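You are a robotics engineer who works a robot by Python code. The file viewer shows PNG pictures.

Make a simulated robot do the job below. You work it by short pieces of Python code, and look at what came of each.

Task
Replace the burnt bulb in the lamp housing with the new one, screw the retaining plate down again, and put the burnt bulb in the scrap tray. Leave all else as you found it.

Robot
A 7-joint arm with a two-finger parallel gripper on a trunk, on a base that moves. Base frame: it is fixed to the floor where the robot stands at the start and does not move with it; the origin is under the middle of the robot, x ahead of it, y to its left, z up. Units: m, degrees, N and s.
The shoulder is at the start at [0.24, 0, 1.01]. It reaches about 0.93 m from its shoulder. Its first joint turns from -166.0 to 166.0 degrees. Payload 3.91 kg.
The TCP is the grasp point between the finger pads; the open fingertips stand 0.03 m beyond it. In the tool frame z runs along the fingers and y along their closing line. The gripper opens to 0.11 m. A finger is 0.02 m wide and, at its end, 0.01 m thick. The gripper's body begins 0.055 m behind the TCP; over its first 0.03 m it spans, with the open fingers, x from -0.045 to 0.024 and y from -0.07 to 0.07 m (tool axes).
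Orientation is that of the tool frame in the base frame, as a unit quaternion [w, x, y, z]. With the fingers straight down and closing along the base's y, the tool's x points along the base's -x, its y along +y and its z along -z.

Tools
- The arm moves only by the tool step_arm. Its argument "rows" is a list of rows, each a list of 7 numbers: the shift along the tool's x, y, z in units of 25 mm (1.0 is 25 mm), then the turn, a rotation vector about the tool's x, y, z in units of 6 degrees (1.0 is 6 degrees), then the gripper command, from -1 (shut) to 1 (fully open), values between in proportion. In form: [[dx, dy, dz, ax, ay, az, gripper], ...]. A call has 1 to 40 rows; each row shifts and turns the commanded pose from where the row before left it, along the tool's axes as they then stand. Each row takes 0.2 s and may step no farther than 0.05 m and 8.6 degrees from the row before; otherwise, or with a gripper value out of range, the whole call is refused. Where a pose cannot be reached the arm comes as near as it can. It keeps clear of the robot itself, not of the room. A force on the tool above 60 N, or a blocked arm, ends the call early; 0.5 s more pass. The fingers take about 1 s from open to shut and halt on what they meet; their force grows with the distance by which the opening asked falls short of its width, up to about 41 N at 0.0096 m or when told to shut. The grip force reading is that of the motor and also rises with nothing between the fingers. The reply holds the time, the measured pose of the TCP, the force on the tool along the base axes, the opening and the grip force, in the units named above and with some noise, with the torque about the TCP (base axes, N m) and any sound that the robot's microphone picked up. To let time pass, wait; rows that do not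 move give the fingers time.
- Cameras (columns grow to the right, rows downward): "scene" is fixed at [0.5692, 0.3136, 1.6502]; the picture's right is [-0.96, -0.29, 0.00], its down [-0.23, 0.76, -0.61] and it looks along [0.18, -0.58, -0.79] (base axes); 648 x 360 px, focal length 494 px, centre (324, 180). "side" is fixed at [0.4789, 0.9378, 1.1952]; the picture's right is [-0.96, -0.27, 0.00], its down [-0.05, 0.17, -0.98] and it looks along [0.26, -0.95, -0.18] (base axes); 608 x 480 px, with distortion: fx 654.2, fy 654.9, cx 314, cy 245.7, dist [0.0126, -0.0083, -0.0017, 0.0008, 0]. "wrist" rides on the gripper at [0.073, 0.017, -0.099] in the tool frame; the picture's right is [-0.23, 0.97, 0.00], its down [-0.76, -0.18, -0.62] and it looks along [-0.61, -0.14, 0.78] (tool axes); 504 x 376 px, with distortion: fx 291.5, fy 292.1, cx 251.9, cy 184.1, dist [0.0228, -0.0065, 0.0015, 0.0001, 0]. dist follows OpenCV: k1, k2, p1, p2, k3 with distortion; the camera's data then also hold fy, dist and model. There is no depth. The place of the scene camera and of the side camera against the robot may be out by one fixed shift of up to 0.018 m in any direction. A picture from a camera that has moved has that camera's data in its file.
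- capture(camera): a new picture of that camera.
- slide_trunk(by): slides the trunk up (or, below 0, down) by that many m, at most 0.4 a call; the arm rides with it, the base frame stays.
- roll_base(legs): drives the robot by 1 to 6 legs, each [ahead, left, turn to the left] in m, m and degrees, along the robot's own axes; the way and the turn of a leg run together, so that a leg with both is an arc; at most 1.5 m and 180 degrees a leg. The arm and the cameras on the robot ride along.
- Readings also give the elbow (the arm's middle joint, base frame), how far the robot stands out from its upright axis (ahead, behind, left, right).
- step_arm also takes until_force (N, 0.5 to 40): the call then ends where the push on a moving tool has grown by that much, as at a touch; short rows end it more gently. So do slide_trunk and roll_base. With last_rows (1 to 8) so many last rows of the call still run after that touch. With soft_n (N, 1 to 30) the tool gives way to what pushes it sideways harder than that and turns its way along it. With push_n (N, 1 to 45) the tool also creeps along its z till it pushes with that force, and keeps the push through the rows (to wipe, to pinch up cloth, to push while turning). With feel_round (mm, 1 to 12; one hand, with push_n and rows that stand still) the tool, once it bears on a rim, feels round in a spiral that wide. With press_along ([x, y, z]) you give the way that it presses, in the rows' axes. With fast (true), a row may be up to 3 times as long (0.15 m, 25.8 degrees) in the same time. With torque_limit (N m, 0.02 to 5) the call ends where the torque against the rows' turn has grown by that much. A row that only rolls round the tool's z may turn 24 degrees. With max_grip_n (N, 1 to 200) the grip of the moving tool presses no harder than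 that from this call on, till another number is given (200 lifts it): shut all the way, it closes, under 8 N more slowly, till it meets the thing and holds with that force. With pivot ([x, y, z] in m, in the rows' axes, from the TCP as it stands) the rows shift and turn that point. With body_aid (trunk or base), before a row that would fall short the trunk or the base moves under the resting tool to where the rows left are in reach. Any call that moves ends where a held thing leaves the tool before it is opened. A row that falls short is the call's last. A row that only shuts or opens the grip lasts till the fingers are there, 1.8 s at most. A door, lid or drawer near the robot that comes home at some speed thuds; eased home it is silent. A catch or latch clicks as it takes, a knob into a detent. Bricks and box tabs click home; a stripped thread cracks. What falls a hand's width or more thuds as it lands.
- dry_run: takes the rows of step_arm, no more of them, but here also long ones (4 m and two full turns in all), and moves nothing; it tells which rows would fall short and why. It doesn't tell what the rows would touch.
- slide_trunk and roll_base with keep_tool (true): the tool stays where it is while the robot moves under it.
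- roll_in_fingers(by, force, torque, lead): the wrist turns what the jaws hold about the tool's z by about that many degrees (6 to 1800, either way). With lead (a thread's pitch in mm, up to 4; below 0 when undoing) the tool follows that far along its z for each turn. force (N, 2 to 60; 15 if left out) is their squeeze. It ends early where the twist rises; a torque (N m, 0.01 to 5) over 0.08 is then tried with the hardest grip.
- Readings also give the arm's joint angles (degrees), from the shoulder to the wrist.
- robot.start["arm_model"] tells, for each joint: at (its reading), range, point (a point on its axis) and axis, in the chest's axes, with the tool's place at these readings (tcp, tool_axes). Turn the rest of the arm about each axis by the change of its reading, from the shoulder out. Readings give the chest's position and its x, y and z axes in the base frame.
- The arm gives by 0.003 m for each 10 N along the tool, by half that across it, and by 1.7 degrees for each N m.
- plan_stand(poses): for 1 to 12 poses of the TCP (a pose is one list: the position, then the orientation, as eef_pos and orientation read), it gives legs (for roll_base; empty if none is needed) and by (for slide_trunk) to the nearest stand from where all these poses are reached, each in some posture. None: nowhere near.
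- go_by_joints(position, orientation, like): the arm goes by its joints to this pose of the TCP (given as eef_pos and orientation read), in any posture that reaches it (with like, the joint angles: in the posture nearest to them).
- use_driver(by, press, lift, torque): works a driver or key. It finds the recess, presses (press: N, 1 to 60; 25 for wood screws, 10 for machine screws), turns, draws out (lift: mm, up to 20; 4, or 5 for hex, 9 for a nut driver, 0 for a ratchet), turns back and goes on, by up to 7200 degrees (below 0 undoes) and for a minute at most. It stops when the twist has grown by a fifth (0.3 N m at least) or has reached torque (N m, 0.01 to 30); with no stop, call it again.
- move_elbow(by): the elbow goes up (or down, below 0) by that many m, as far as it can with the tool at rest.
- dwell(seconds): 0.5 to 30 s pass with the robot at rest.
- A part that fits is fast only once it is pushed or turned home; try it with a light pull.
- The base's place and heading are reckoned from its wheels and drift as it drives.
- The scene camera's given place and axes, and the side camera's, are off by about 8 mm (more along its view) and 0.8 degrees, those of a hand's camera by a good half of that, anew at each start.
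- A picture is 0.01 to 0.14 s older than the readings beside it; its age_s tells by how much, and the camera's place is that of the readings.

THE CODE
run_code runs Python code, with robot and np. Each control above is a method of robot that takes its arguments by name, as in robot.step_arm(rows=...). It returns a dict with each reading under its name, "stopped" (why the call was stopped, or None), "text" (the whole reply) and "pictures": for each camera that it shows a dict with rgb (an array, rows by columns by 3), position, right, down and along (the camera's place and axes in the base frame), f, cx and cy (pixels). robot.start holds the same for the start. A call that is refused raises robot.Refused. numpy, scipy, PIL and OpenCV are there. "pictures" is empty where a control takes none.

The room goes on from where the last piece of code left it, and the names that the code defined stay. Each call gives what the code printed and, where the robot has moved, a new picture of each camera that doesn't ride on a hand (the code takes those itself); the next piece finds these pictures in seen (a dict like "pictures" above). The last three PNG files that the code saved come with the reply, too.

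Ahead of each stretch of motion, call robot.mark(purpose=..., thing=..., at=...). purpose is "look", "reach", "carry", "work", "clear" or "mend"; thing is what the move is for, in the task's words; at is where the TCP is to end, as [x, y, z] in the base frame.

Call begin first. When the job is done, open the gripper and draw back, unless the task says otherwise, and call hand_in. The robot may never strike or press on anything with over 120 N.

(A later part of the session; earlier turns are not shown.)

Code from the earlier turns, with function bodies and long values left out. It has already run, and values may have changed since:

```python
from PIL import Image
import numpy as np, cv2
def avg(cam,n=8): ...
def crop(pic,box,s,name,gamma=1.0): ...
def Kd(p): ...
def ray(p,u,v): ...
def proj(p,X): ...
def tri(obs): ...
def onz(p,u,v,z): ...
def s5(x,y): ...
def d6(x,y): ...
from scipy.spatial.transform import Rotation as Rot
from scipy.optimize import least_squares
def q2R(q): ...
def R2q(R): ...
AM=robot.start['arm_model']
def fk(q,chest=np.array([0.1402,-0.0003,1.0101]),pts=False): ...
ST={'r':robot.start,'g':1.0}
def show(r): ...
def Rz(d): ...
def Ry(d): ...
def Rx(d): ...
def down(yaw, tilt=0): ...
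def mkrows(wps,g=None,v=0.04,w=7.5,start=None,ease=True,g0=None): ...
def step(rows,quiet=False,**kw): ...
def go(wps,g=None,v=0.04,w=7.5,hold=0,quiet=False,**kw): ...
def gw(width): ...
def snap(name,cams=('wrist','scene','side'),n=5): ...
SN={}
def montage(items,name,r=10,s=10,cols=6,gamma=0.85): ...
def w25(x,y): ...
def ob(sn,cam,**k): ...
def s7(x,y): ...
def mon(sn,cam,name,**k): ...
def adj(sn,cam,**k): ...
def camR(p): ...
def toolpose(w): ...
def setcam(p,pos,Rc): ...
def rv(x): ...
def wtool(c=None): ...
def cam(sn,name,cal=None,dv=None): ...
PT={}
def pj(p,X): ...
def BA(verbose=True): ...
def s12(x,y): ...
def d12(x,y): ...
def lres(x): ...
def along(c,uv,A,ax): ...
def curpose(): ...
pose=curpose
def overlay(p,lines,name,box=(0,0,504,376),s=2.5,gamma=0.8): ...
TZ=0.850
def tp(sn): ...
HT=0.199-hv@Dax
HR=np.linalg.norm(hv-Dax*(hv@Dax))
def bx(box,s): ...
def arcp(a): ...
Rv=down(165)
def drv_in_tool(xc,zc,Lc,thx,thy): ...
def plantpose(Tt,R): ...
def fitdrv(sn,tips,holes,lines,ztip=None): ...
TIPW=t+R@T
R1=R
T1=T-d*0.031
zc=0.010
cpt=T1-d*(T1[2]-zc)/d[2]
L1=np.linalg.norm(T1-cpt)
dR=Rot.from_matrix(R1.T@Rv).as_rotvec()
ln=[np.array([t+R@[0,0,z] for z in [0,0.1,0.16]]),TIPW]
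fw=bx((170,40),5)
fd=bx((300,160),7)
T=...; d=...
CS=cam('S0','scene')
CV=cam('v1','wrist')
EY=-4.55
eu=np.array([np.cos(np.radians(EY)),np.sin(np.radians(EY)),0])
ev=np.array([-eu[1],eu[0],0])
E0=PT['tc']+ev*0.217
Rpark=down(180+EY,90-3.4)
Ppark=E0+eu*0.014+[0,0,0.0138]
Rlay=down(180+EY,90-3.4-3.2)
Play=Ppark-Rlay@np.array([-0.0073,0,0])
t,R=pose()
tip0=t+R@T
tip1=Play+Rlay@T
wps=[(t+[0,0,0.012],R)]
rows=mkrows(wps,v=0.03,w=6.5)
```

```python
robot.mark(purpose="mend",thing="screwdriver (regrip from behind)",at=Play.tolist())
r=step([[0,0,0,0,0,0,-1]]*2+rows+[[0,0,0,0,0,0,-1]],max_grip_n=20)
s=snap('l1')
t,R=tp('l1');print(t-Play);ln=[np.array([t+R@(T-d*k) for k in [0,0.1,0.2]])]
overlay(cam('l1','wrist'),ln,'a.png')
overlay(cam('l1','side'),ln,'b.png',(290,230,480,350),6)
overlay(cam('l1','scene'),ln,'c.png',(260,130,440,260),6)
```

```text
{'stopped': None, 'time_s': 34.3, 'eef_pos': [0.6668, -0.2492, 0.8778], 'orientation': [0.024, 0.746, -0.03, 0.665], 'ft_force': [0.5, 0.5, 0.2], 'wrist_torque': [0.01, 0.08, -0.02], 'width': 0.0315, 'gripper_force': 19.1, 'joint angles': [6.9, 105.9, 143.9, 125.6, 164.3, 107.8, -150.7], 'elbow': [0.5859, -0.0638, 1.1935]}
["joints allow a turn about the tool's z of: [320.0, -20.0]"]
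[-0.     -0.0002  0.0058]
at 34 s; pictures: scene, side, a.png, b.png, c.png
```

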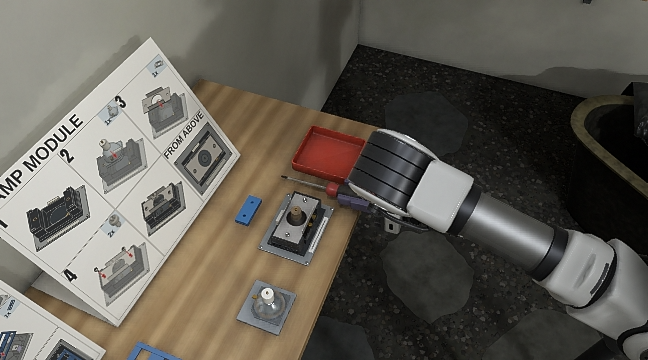

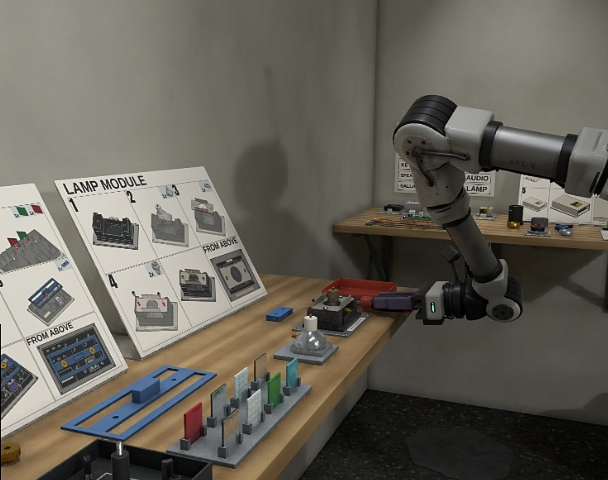

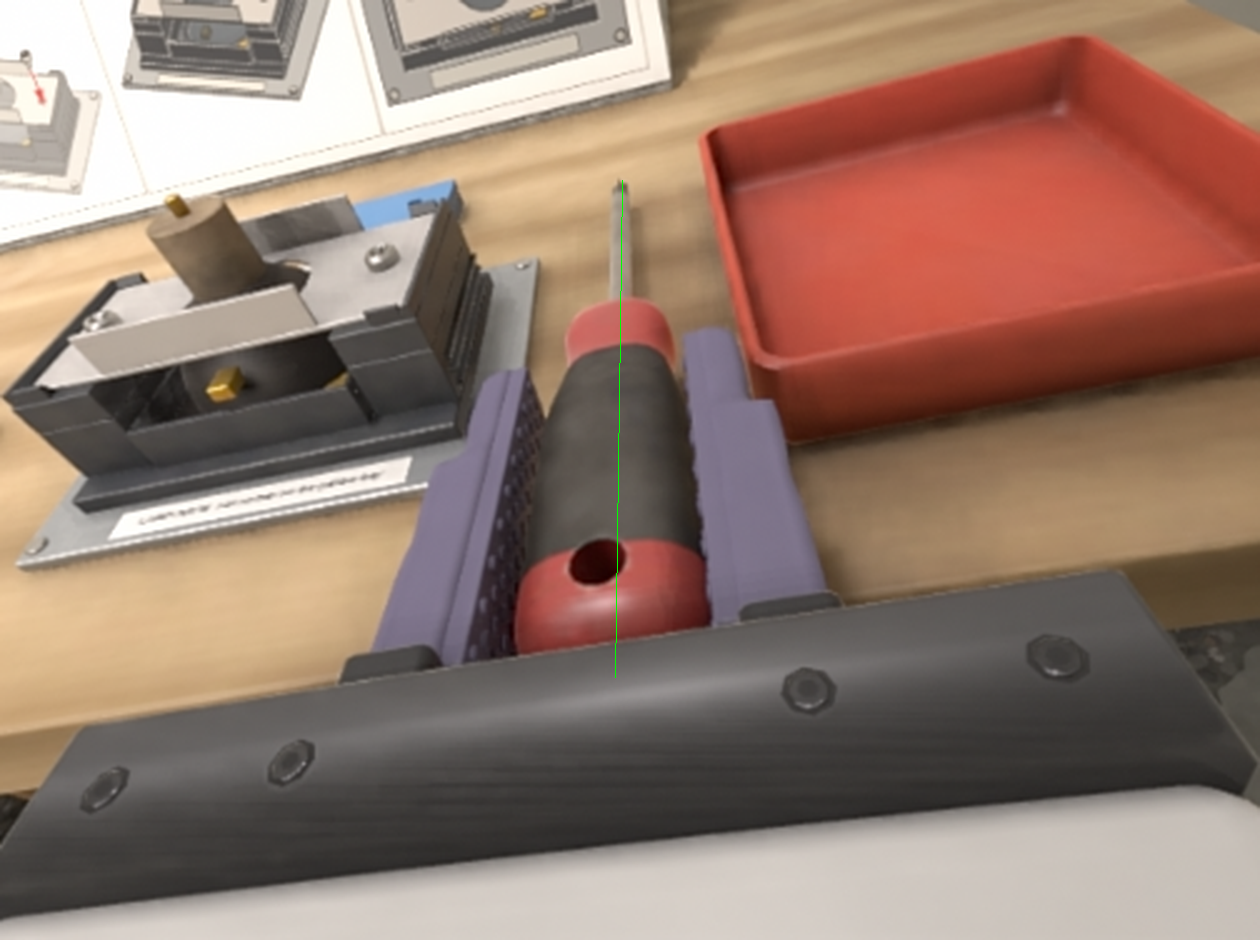

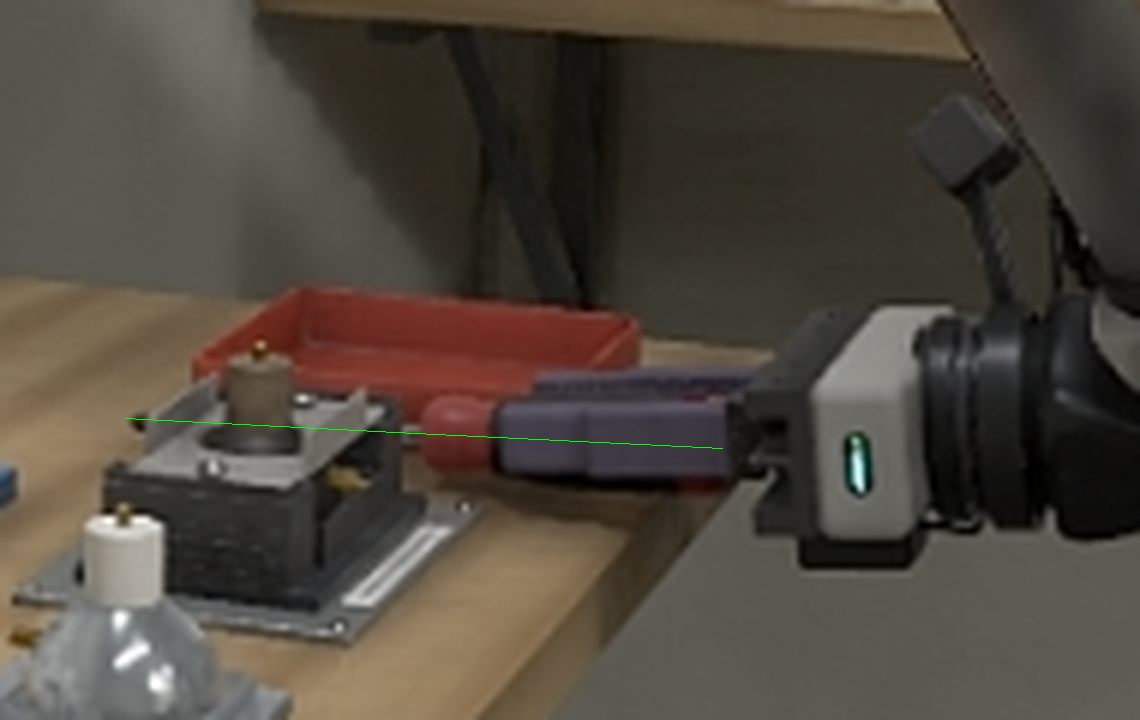

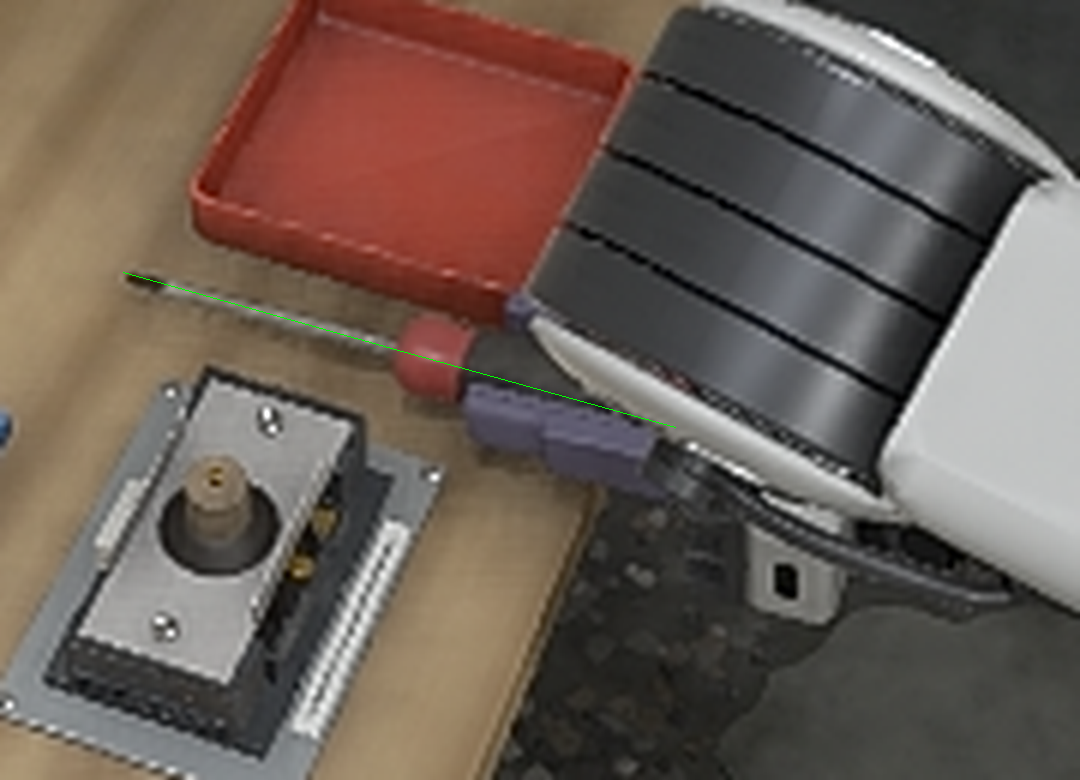

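```python
s=snap('l1b',('wrist',),24)
crop(s['wrist'],(0,60,230,235),5.5,'a.png',0.7)
C=cam('l1','wrist')
def rect(C,O,u,v,W,H,res,name=None,gamma=0.9):
    xs=np.arange(0,W,res);ys=np.arange(0,H,res)
    X=O+xs[None,:,None]*u+ys[:,None,None]*v
    uv=pj(C,X.reshape(-1,3)).reshape(len(ys),len(xs),2).astype(np.float32)
    a=cv2.remap(C['rgb'].astype(np.float32),uv[...,0],uv[...,1],cv2.INTER_CUBIC)
    im=Image.fromarray((255*(np.clip(a,0,255)/255)**gamma).astype(np.uint8))
    if name: im.save(name)
    return im
C['rgb']=s['wrist']['rgb']
rect(C,np.array([0.733,-0.1,0.853]),-ev,-eu,0.11,0.03,0.0001,'b.png',1.5)
print(robot.dry_run(rows=mkrows([(Play,Rlay),(Ppark,Rpark)],v=0.005))['text'])
```

```text
every row is in reach
at 34 s; pictures: scene, side, a.png, b.png
```

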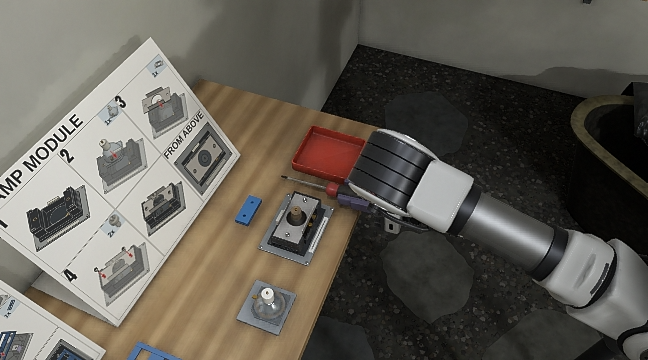

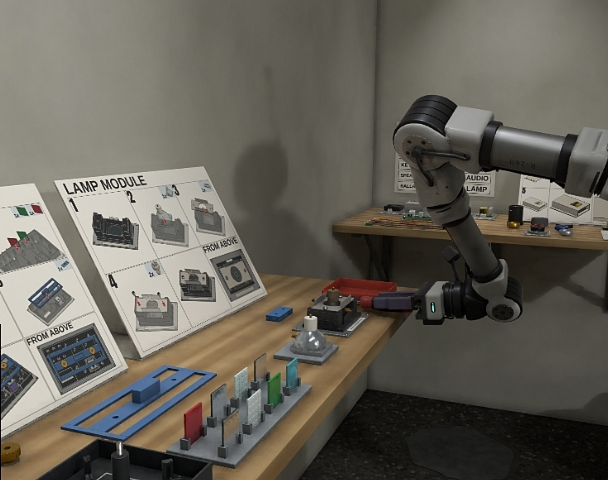

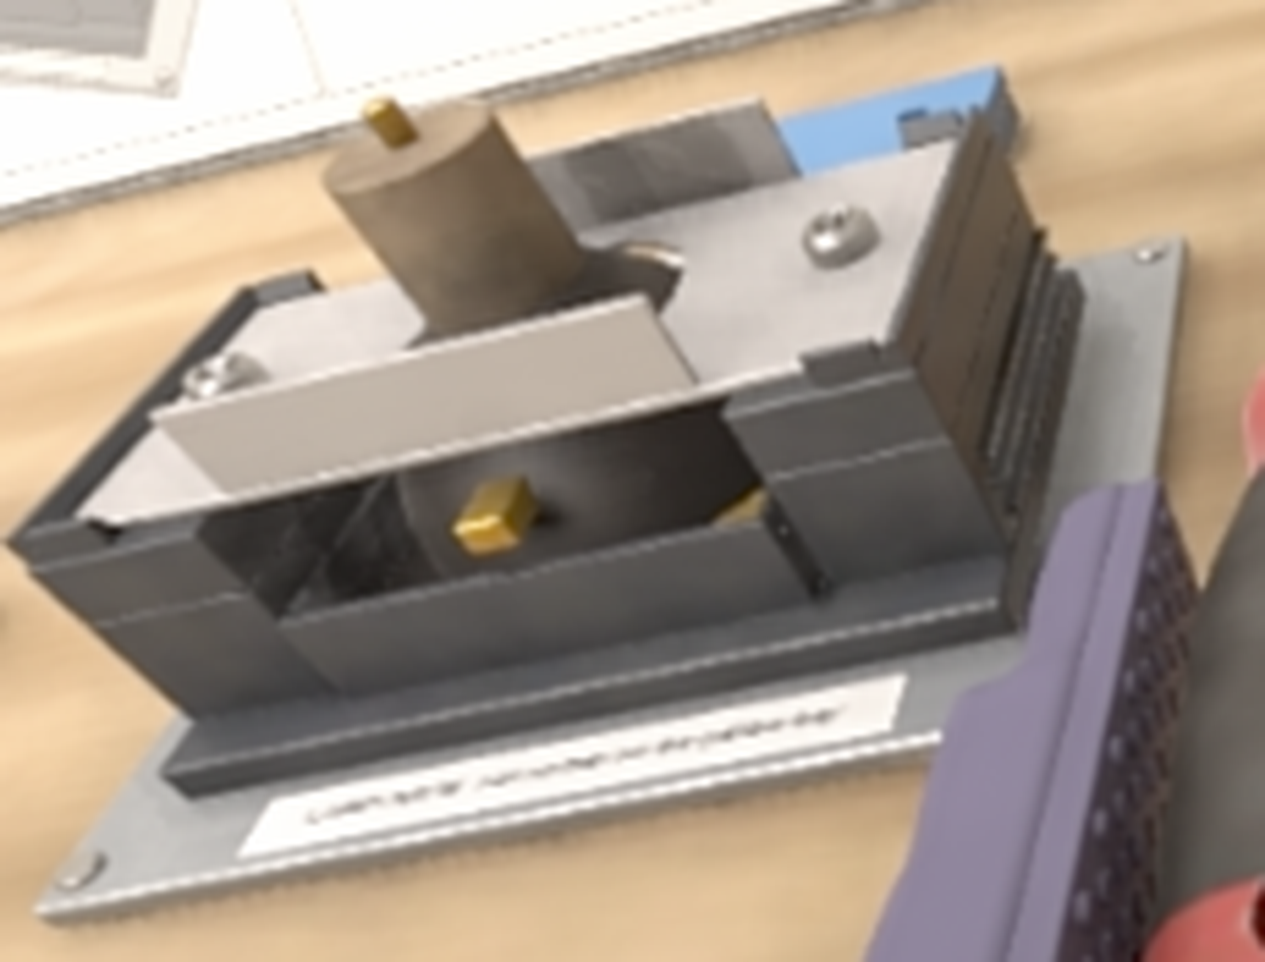

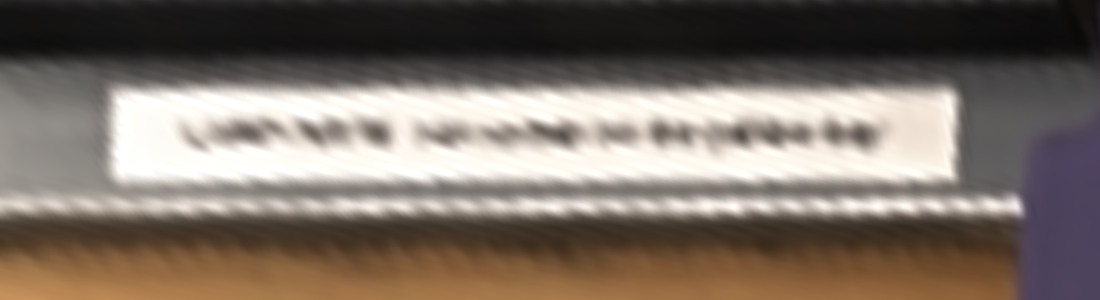

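```python
t,R=pose()
r=go([(t+[0,0,-0.008],R)],v=0.002,until_force=2.0)
print(pose()[0]-Play)
r=step([[0,0,0,0,0,0,gw(0.039)]])
s=snap('l2')
t,R=tp('l2');ln=[np.array([t+R@(T-d*k) for k in [0,0.1,0.2]])]
overlay(cam('l2','wrist'),ln,'a.png',(170,40,330,280),5,0.9)
overlay(cam('l2','side'),ln,'b.png',(300,270,440,340),9)
overlay(cam('l2','scene'),ln,'c.png',(270,160,390,230),9)
```

```text
{'stopped': "stopped in row 6: the force on the tool changed by as much as was asked; the commanded pose now lies on the row's line, as far along as the tool got", 'time_s': 35.9, 'eef_pos': [0.6661, -0.2497, 0.874], 'orientation': [0.025, 0.745, -0.031, 0.666], 'ft_force': [-0.4, -0.1, 0.6], 'wrist_torque': [0.02, -0.02, -0.02], 'width': 0.0315, 'gripper_force': 19.5, 'joint angles': [7.5, 105.9, 144.6, 125.3, 164.0, 107.8, -151.4], 'elbow': [0.5892, -0.0672, 1.191]}
["joints allow a turn about the tool's z of: [320.0, -20.0]", "stopped in row 6: the force on the tool changed by as much as was asked; the commanded pose now lies on the row's line, as far along as the tool got"]
[ 0.0005 -0.0003  0.0014]
{'stopped': None, 'time_s': 36.6, 'eef_pos': [0.6661, -0.2497, 0.8739], 'orientation': [0.025, 0.745, -0.031, 0.666], 'ft_force': [0.5, 0.2, 0.4], 'wrist_torque': [-0.04, 0.03, -0.01], 'width': 0.0385, 'gripper_force': 0.1, 'joint angles': [7.5, 105.9, 144.5, 125.3, 164.0, 107.8, -151.4], 'elbow': [0.5892, -0.0672, 1.191]}
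['mean force: [-0.23, 0.12, -0.07]', "joints allow a turn about the tool's z of: [320.0, -20.0]"]
at 37 s; pictures: scene, side, a.png, b.png, c.png
```

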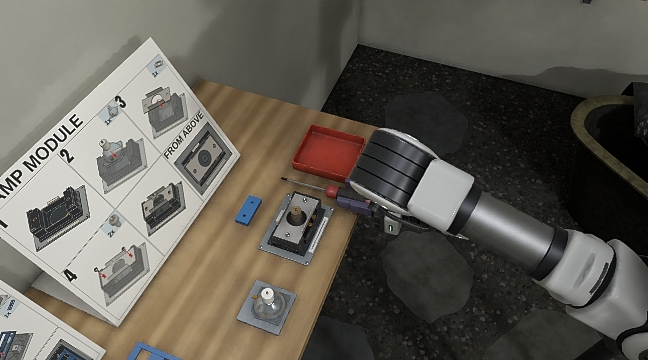

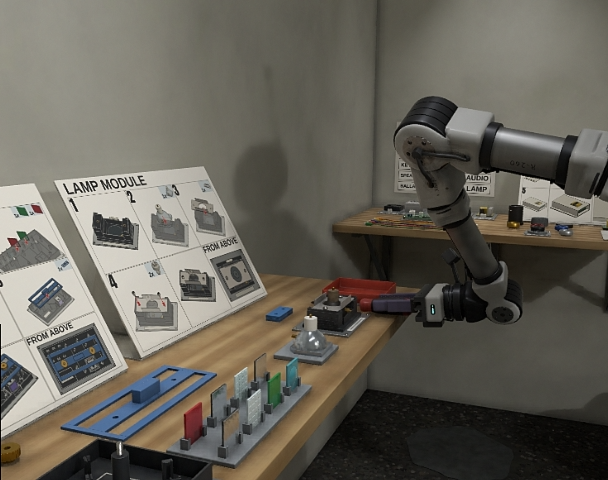

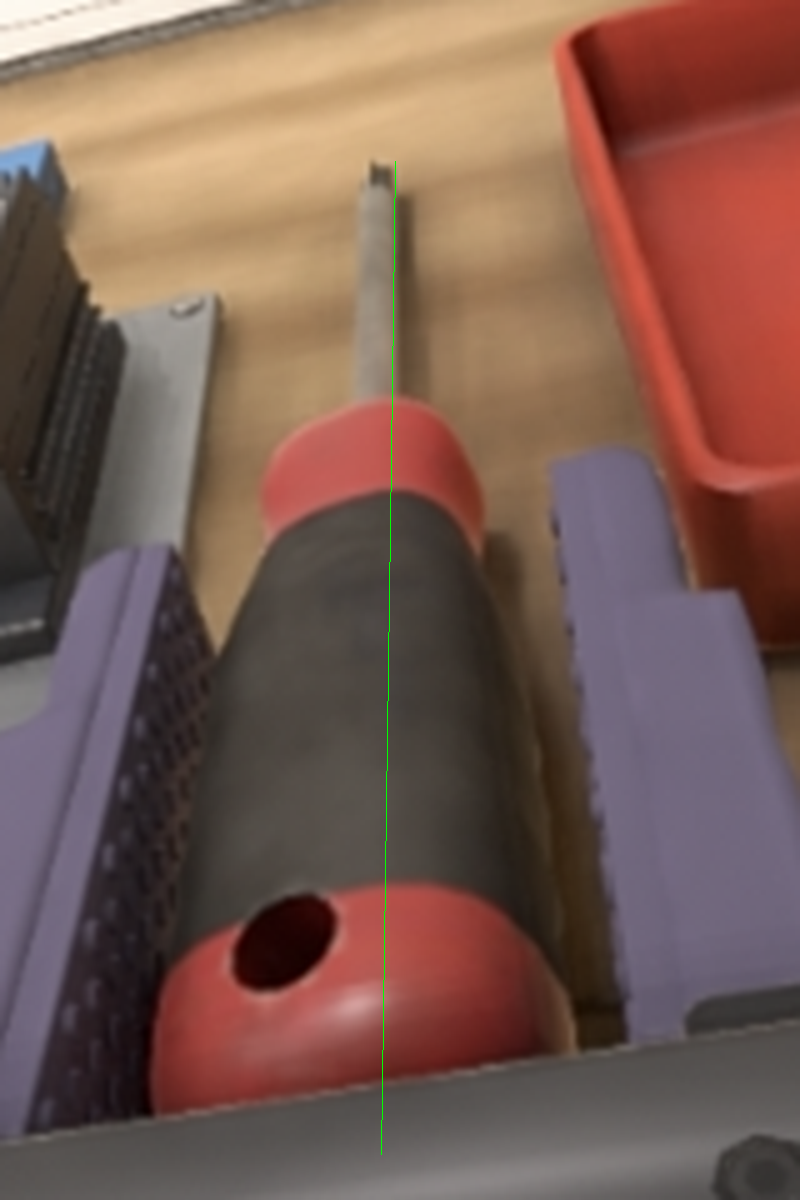

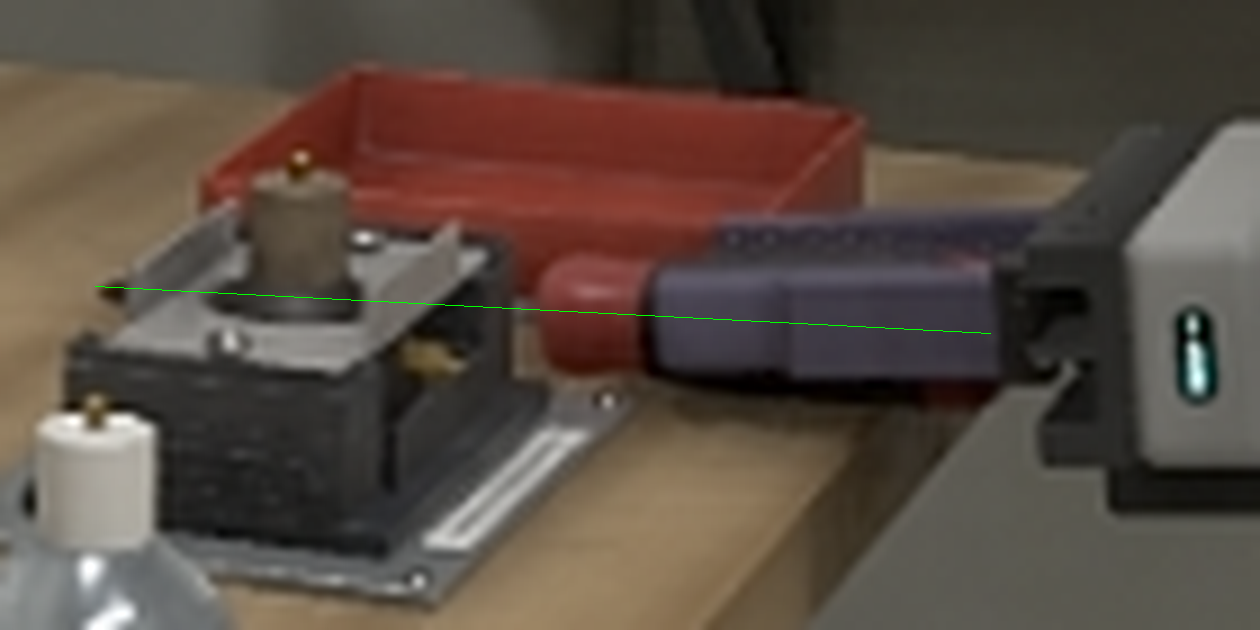

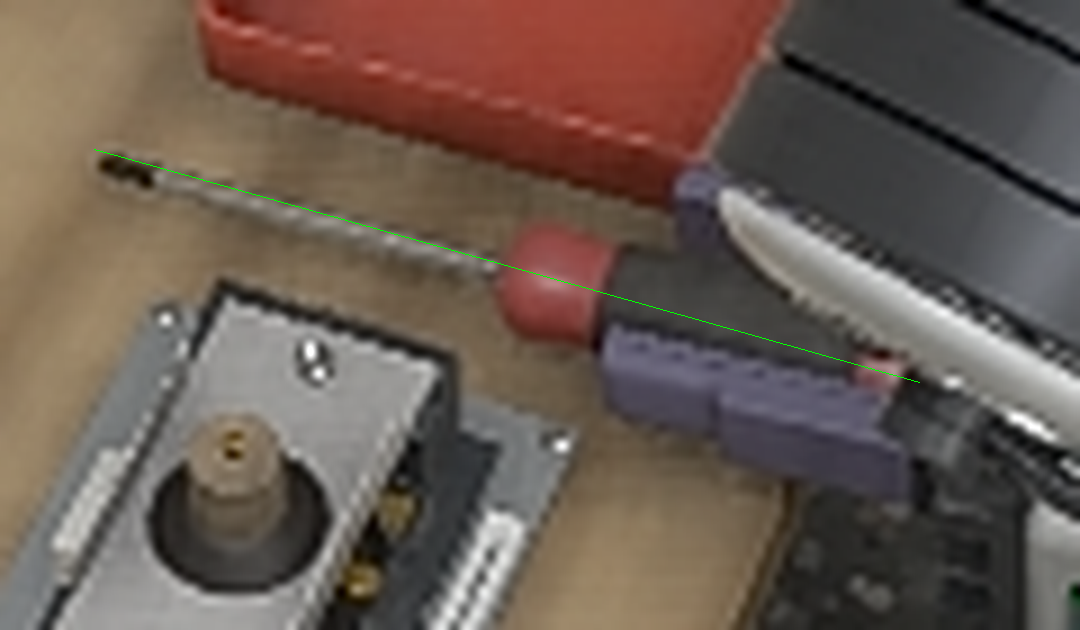

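```python
def fitdrv(sn,tips,holes,lines,ztip=None,ycon=0.0006):
    t,R=tp(sn);C={c:cam(sn,c) for c in ['wrist','scene','side'] if c in SN[sn]}
    def geo(x):
        T=x[:3];d=np.array([x[3],x[4],1]);d/=np.linalg.norm(d)
        e1=np.cross([0,1,0],d);e1/=np.linalg.norm(e1);e2=np.cross(d,e1)
        H=T-d*HT+HR*(e1*np.cos(x[5])+e2*np.sin(x[5]));return T,d,H
    def res(x):
        T,d,H=geo(x);r=[]
        for c,uv in tips: r+=list((pj(C[c],t+R@T)-uv)/0.8)
        for c,uv in holes: r+=list((pj(C[c],t+R@H)-uv)/0.8)
        for c,uv in lines:
            a,b=pj(C[c],t+R@T),pj(C[c],t+R@(T-d*0.19));u=(b-a)/np.linalg.norm(b-a);e=np.array(uv)-a;r.append((u[0]*e[1]-u[1]*e[0])/0.6)
        r.append((T-d*(T[2]-0.01)/d[2])[1]/ycon);r.append(x[5]/0.5)
        if ztip is not None: r.append(((t+R@T)[2]-ztip)/0.0007)
        return r
    s=least_squares(res,[0,0,0.17,0,0,0],x_scale=[.001]*3+[.01]*3)
    T,d,H=geo(s.x);sd=np.sqrt(np.diag(np.linalg.inv(s.jac.T@s.jac)))
    print('tip tool',T,'sd',sd[:3],'ang x,y',np.degrees(np.arctan(s.x[3:5])),'roll',np.degrees(s.x[5]),'\n axis at z=0',T-d*T[2]/d[2],'butt',T-d*0.206,'tip base',t+R@T,'dir',R@d,'\n res',np.round(s.fun,1))
    return T,d
ob('l1','wrist',sB=bx((0,60),5.5)(840,222),old=bx((0,60),5.5)(381,108),c2=bx((0,60),5.5)(1147,251),c4=bx((0,60),5.5)(79,868),pBR=w25(670,80),ps=w25(621,36),k2=bx((0,60),5.5)(1187,236))
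BA()
fw=bx((170,40),5);fd=bx((300,270),9);fs=bx((270,160),9)
T,d=fitdrv('l2',[('wrist',fw(378,163)),('scene',fs(98,162)),('side',fd(98,293))],[('wrist',fw(285,943))],[('wrist',fw(376,390)),('wrist',fw(373,500)),('wrist',fw(363,1050)),('side',fd(595,315)),('side',fd(525,312)),('scene',fs(490,268)),('scene',fs(555,282))],ycon=0.01)
```

```text
cost 31.520954553179735 f [ 0.0096  0.0008  0.0305  0.023   0.0461  0.0253 -0.0631]
wrist [ 0.0081  0.0054 -0.0027 -0.0017  0.0064  0.0017] [0.0006 0.0003 0.0007 0.0014 0.0021 0.0017]
scene [-0.0048  0.0101  0.0112 -0.0073  0.0044 -0.0075] [0.0037 0.0035 0.0046 0.0045 0.0041 0.0027]
side [0.0042 0.0032 0.0027 0.0011 0.0149 0.0078] [0.0035 0.0043 0.004  0.0028 0.0036 0.0028]
l1 [-0.0004  0.0001  0.0002 -0.0002 -0.0003 -0.0001]
v1 [ 0.0001  0.0001 -0.0002  0.0002 -0.0007 -0.0001]
w1 [ 0.0001  0.0001 -0.      0.0004 -0.0001  0.0004]
w2 [ 0.      0.0002 -0.0006  0.0005 -0.      0.0013]
w3 [ 0.0001 -0.0006  0.0006 -0.0003 -0.0004 -0.0004]
bA [ 0.8626 -0.1484  0.8614] [0.0004 0.0005 0.0007]
bB [ 0.86   -0.1818  0.8614] [0.0004 0.0005 0.0007]
c1 [ 0.7062 -0.2179  0.8547] [0.0004 0.0004 0.0005]
c2 [ 0.7992 -0.225   0.8546] [0.0003 0.0003 0.0005]
c3 [ 0.8088 -0.096   0.8546] [0.0006 0.0008 0.0006]
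c4 [ 0.7164 -0.0887  0.8548] [0.0005 0.0007 0.0005]
hole [ 0.8792 -0.2396  0.8811] [0.0004 0.0004 0.0008]
k1 [ 0.7012 -0.222   0.854 ] [0.0005 0.0004 0.0008]
k2 [ 0.8032 -0.2299  0.853 ] [0.0003 0.0003 0.0006]
new [0.7503 0.0112 0.914 ] [0.0007 0.0011 0.0008]
old [ 0.7575 -0.1569  0.9159] [0.0004 0.0004 0.0005]
pB [ 0.9685 -0.2607  0.9101] [0.0008 0.0006 0.0008]
pBL [0.9812 0.1175 0.855 ] [0.0015 0.0015 0.0008]
pBR [ 0.9326 -0.2956  0.855 ] [0.0006 0.0005 0.0007]
pTR [ 1.0794 -0.3127  1.112 ] [0.0021 0.0028 0.0019]
ps [ 0.9461 -0.2786  0.8744] [0.0006 0.0005 0.0007]
sA [ 0.761  -0.1158  0.8909] [0.0005 0.0006 0.0005]
sB [ 0.7545 -0.1988  0.8909] [0.0003 0.0004 0.0005]
tc [ 0.6347 -0.4651  0.8501] [0.001  0.001  0.0014]
tip [ 0.8618 -0.4283  0.8549] [0.0013 0.0027 0.0019]
[('v1', 'wrist', 'c2', array([-0.2,  0.9]))]
tip tool [ 0.0029 -0.0019  0.1632] sd [0.0006 0.0004 0.0008] ang x,y [3.2703 0.111 ] roll -7.2764162289394605 
 axis at z=0 [-0.0065 -0.0023  0.    ] butt [-0.0089 -0.0023 -0.0424] tip base [ 0.8285 -0.2612  0.8564] dir [ 0.9949 -0.0818 -0.0589] 
 res [ 0.3  0.3 -0.1 -0.3  0.3 -0.6 -0.  -0.1 -0.3  0.1  0.1  0.1  0.2 -0.1
 -0.8 -0.2 -0.3]
at 37 s; pictures: none, as the robot has not moved
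```

```python
TZ=0.8505
t,R=tp('l2');Rp=R@Ry(3.27)@Rx(-0.11);Pp=t+R@(T-d*T[2]/d[2])
print(Pp,Rp[:,2])
robot.mark(purpose="mend",thing="screwdriver (regrip from behind)",at=Pp.tolist())
r=go([(Pp,Rp)],v=0.003,w=1.5,hold=1)
t2,R2=pose();print(R2.T@(t2-Pp),Rot.from_matrix(Rp.T@R2).as_rotvec(degrees=True))
```

```text
[ 0.6658 -0.2478  0.866 ] [ 0.9949 -0.0818 -0.0589]
{'stopped': None, 'time_s': 37.9, 'eef_pos': [0.6676, -0.2494, 0.8694], 'orientation': [0.023, 0.73, -0.028, 0.683], 'ft_force': [-0.5, -0.3, 0.1], 'wrist_torque': [0.02, 0.02, -0.02], 'width': 0.0385, 'gripper_force': 0.0, 'joint angles': [9.2, 104.3, 146.4, 123.7, 164.7, 110.5, -152.7], 'elbow': [0.5898, -0.0757, 1.1827]}
['out of reach, approached as far as the arm can: row 4 (row 4: joint 3, 5 at its end (1 is at the shoulder); short by 0.003 m and 1.0 degrees)', "joints allow a turn about the tool's z of: [320.0, -20.0]"]
[ 0.0022  0.0005 -0.0006] [ 0.5884 -0.5738  0.0316]
at 38 s; pictures: scene, side
```

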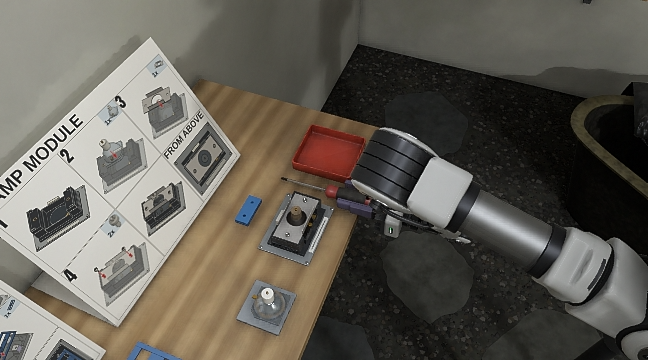

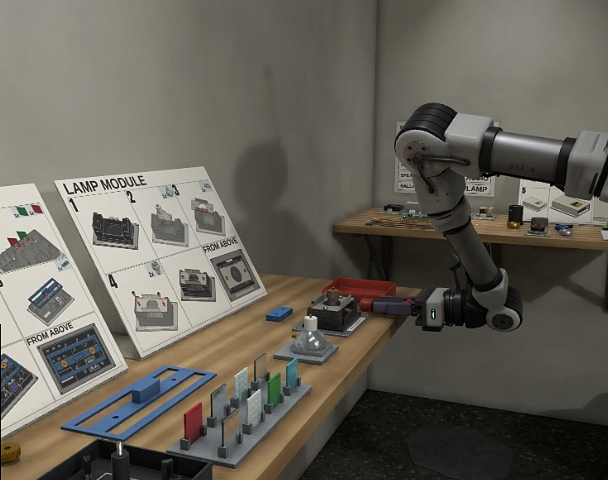

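```python
LO,HI=np.array(AM['range']).T
def ikm(P,R,q0,cz):
    from scipy.optimize import minimize
    ch=np.array([0.14,0,cz])
    def eq(x):
        p,r=fk(x[:7],ch);return np.r_[(p-P)*100,Rot.from_matrix(R.T@r).as_rotvec()*30]
    s=minimize(lambda x:-x[7]+1e-4*np.sum((x[:7]-q0)**2),np.r_[q0,0],constraints=[{'type':'eq','fun':eq},{'type':'ineq','fun':lambda x:np.r_[x[:7]-LO-x[7],HI-x[:7]-x[7]]}],method='SLSQP',options={'maxiter':200})
    return s.x.round(1),round(float(np.abs(eq(s.x)).max()),3)
q0=np.array(ST['r']['joint angles']);print(ST['r']['chest position'])
for cz in [1.12,1.09,1.06,1.03,1.01]:
    print(cz,ikm(Pp,Rp,q0,cz),ikm(np.array([0.86,-0.182,1.06]),down(150),np.array([-12,116,99,78,62,87,-47.]),cz))
print(robot.dry_run(rows=mkrows([(Pp,Rp)],v=0.003,w=1.5))['text'])
```

```text
[0.1406, 0.0004, 1.1225]
1.12 (array([  10.1,  104.7,  147.9,  123.8,  164.9,  110.5, -154.2,   -0.9]), 0.0) (array([-13.8, 105.5,  91.8,  58.7,  75.8,  96.5, -15.5,  18.5]), 0.0)
1.09 (array([   9. ,  109.3,  145.8,  127.1,  162.8,  109.6, -153.4,    1.2]), 0.0) (array([-12.6, 107.9,  91.3,  55.8,  74.3,  98.9, -14.2,  16.1]), 0.0)
1.06 (array([   7.9,  114. ,  143.5,  130. ,  160.5,  108.2, -152.5,    3.5]), 0.0) (array([-11.1, 110.3,  91.3,  52.1,  73. , 101.3, -12.5,  13.7]), 0.0)
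1.03 (array([   5.9,  118.4,  140.4,  132.5,  158.4,  106.6, -151. ,    5.6]), 0.0) (array([ -9. , 112.8,  92. ,  47.5,  71.6, 103.8, -10.3,  11.2]), 0.0)
1.01 (array([   1.7,  119.2,  135.3,  134. ,  159.2,  106.5, -146.8,    4.8]), 0.0) (array([ -7.2, 114.5,  93. ,  43.7,  70.6, 105.5,  -8.5,   9.5]), 0.0)
every row is in reach
at 38 s; pictures: scene, side
```

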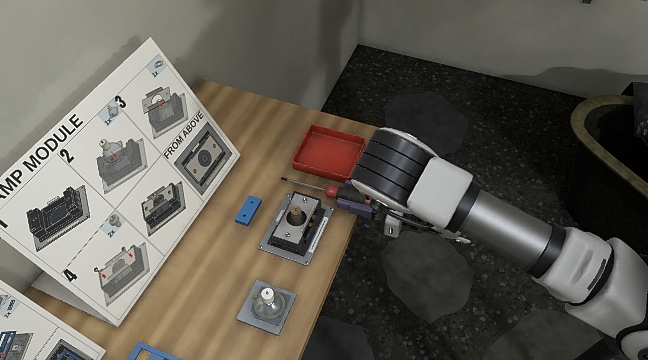

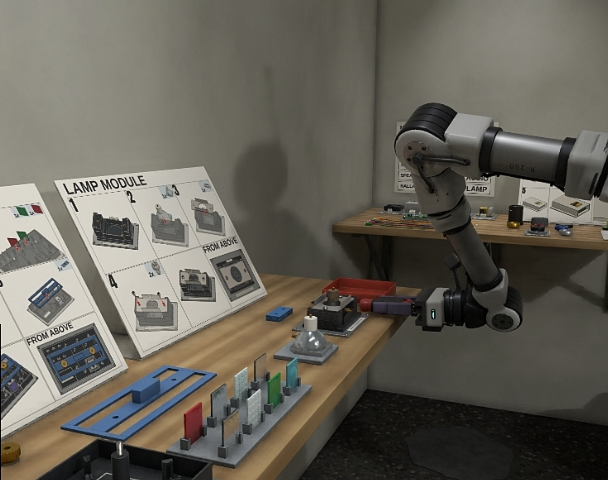

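```python
t,R=pose()
r=step([[0,0,0,0,0,0,-1]],max_grip_n=200)
s=snap('l3')
t,R=tp('l3');ln=[np.array([t+R@[0,0,k] for k in [-0.03,0.1,0.163]])]
overlay(cam('l3','wrist'),ln,'a.png',(170,40,330,280),5,0.9)
overlay(cam('l3','side'),ln,'b.png',(300,270,440,340),9)
overlay(cam('l3','scene'),ln,'c.png',(270,160,390,230),9)
```

```text
{'stopped': None, 'time_s': 38.6, 'eef_pos': [0.6676, -0.2493, 0.8695], 'orientation': [0.023, 0.73, -0.028, 0.683], 'ft_force': [0.3, 0.3, 0.1], 'wrist_torque': [0.0, -0.01, 0.0], 'width': 0.0326, 'gripper_force': 40.8, 'joint angles': [9.2, 104.3, 146.4, 123.7, 164.7, 110.6, -152.7], 'elbow': [0.5898, -0.0757, 1.1827]}
['mean force: [-0.08, 0.09, -0.01]', "joints allow a turn about the tool's z of: [320.0, -20.0]"]
at 39 s; pictures: scene, side, a.png, b.png, c.png
```

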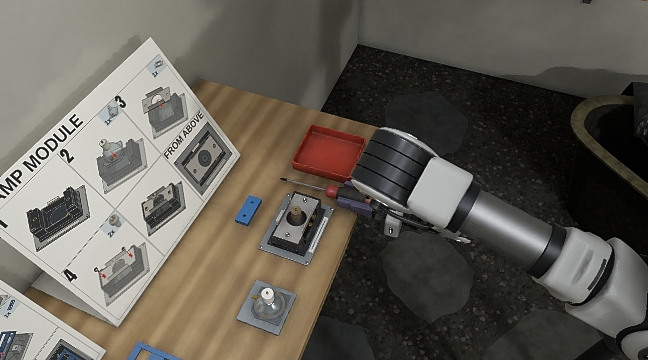

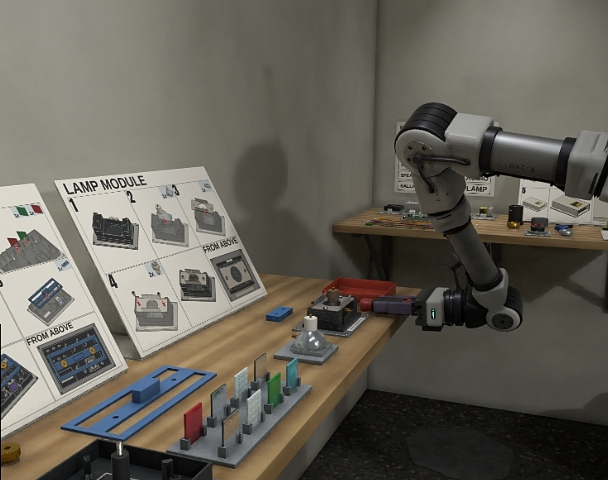

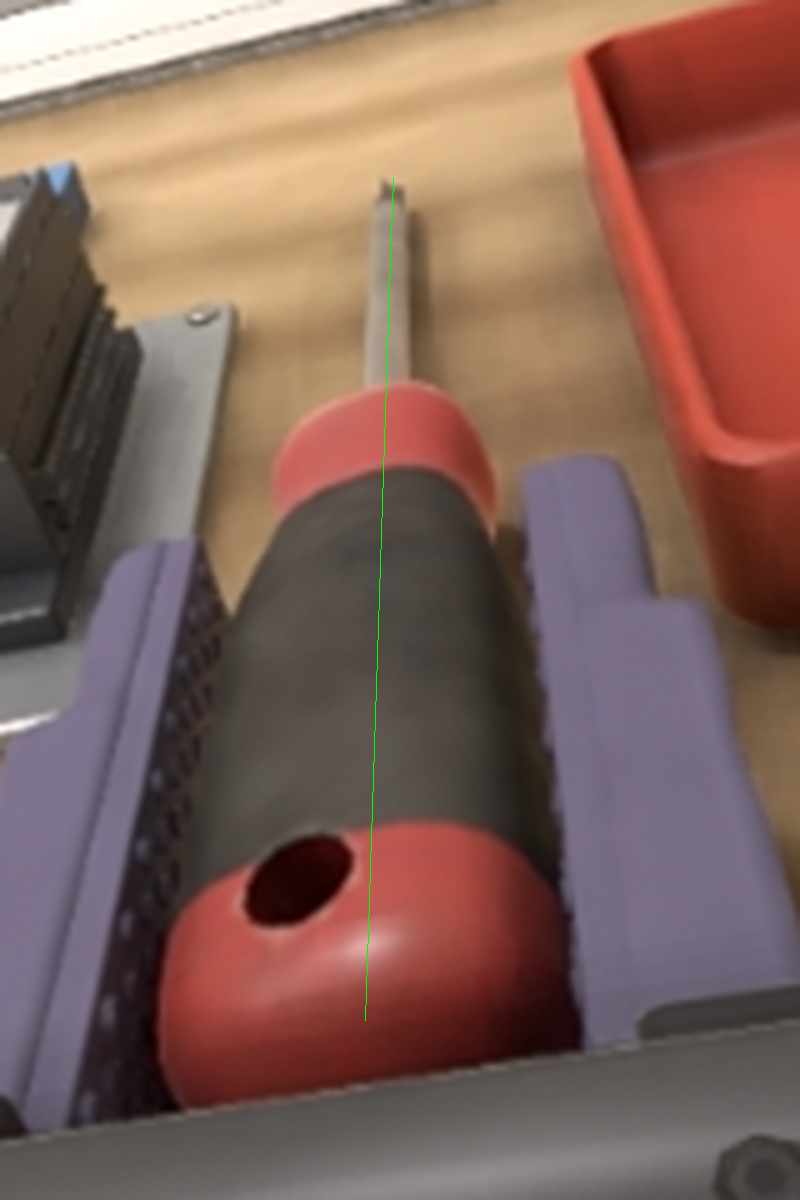

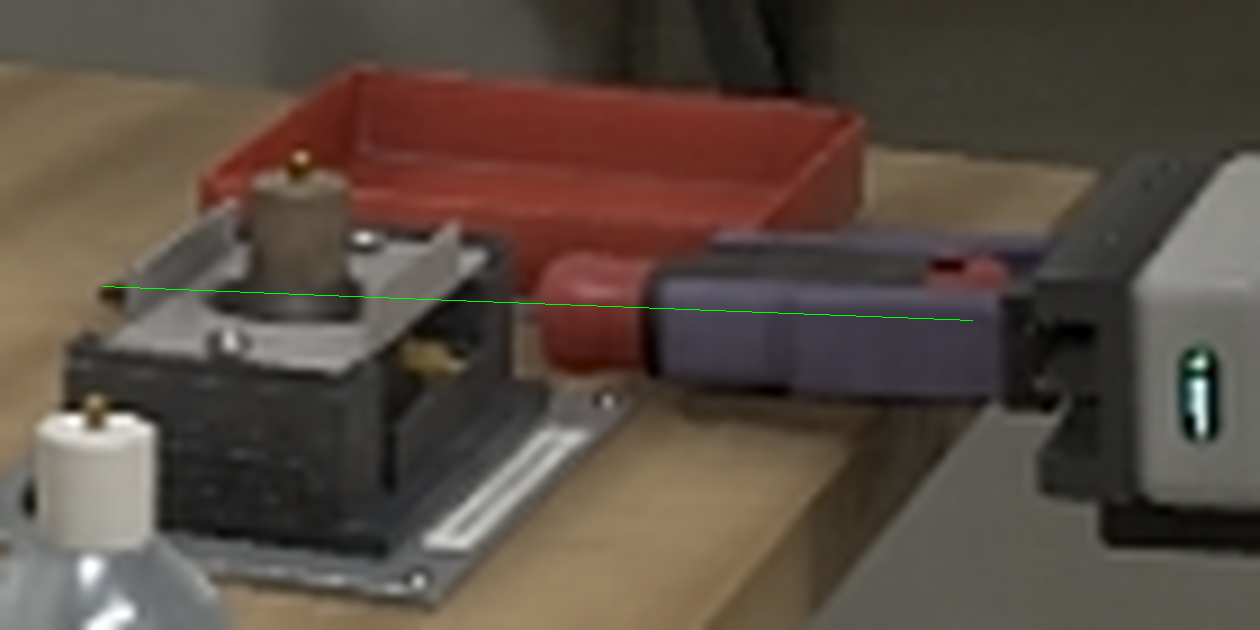

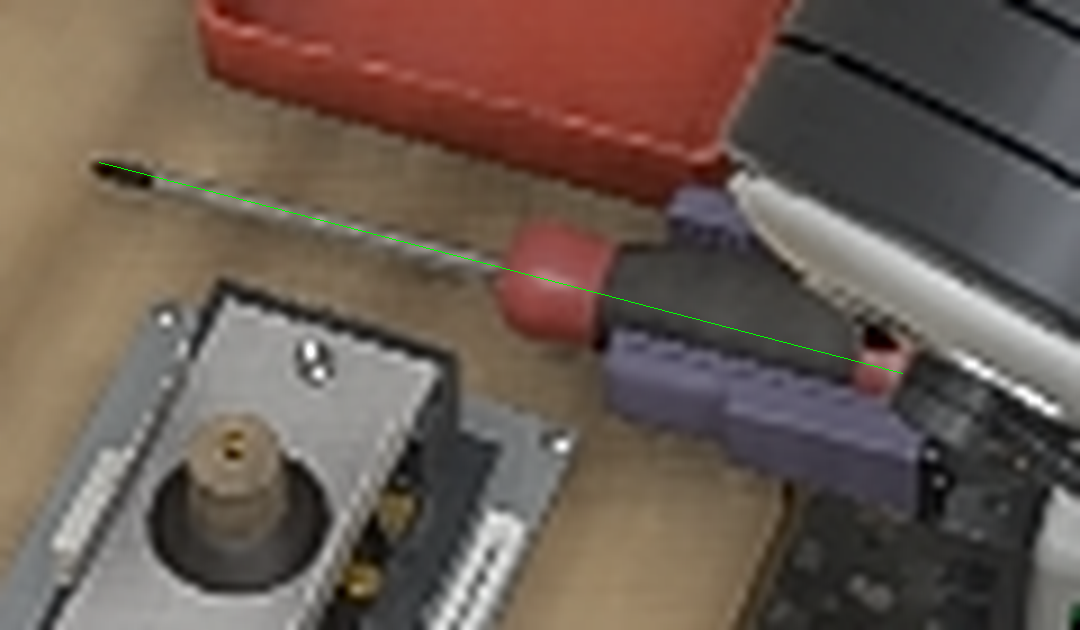

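```python
fw=bx((170,40),5);fd=bx((300,270),9);fs=bx((270,160),9)
T,d=fitdrv('l3',[('wrist',fw(389,180)),('scene',fs(94,166)),('side',fd(98,293))],[('wrist',fw(300,880)),('scene',fs(877,338))],[('wrist',fw(387,375)),('wrist',fw(385,490)),('wrist',fw(371,1010)),('side',fd(595,312)),('side',fd(525,310)),('scene',fs(490,266)),('scene',fs(555,280))])
PARK=(tp('l3'),T.copy(),d.copy())
def tippath(keys,n=6):
    # keys: list of (tip position, R); returns TCP waypoints, finely spaced
    t,R=pose();ks=[(t+R@T,R)]+keys;out=[]
    for (a,Ra),(b,Rb) in zip(ks[:-1],ks[1:]):
        w=Rot.from_matrix(Ra.T@Rb).as_rotvec();m=max(1,int(np.degrees(np.linalg.norm(w))/10))
        for f in np.linspace(0,1,m+1)[1:]:
            Rf=Ra@rv(w*f);out.append((a+(np.array(b)-a)*f-Rf@T,Rf))
    return out
t,R=pose();tip=t+R@T
Rv=down(165)
wps=tippath([(tip+[0,0,0.015],R@Ry(-4)),(np.array([0.79,-0.255,0.915]),down(172,45)),(PT['sB']+[0.002,-0.006,0.03],down(166,8)),(PT['sB']+[0,0,0.012],Rv)])
rows=mkrows(wps,v=0.035,w=7);print(len(rows),robot.dry_run(rows=rows)['text'])
robot.mark(purpose="carry",thing="screwdriver (to the first plate screw)",at=wps[-1][0].tolist())
r=step(rows+[[0,0,0,0,0,0,-1]])
s=snap('s1')
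t,R=tp('s1');print(t+R@T-PT['sB'],Rot.from_matrix(Rv.T@R).as_rotvec(degrees=True))
ln=[np.array([t+R@(T-d*k) for k in [0,0.1]]),PT['sB'],PT['sA'],PT['old']]
overlay(cam('s1','wrist'),ln,'a.png',(170,30,300,150),8,1.2)
overlay(cam('s1','side'),ln,'b.png',(310,250,380,320),12)
overlay(cam('s1','scene'),ln,'c.png',(270,160,350,240),10)
```

```text
tip tool [-0.0003 -0.0005  0.1635] sd [0.0006 0.0004 0.0007] ang x,y [ 0.733  -0.0812] roll -5.41615031736196 
 axis at z=0 [-0.0024 -0.0002  0.    ] butt [-0.0029 -0.0002 -0.0424] tip base [ 0.8281 -0.2595  0.8569] dir [ 0.996  -0.0699 -0.056 ] 
 res [ 0.6 -0.2  0.3 -0.3  0.2 -0.6 -0.2 -0.5  1.6  0.3 -0.  -0.3  0.5 -0.4
 -0.1 -0.8 -1.4 -0.4 -0.2]
14 every row is in reach
{'stopped': None, 'time_s': 42.1, 'eef_pos': [0.7538, -0.2023, 1.0666], 'orientation': [-0.003, 0.992, -0.129, -0.001], 'ft_force': [-0.3, -0.2, -0.6], 'wrist_torque': [0.02, 0.0, -0.03], 'width': 0.0325, 'gripper_force': 41.0, 'joint angles': [-23.4, 104.5, 83.0, 86.4, 75.9, 98.0, -49.9], 'elbow': [0.5719, 0.1067, 1.2132]}
["joints allow a turn about the tool's z of: [220.0, -130.0]"]
[-0.0007  0.0005  0.0118] [ 0.2461 -0.2054 -0.1335]
at 42 s; pictures: scene, side, a.png, b.png, c.png
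```

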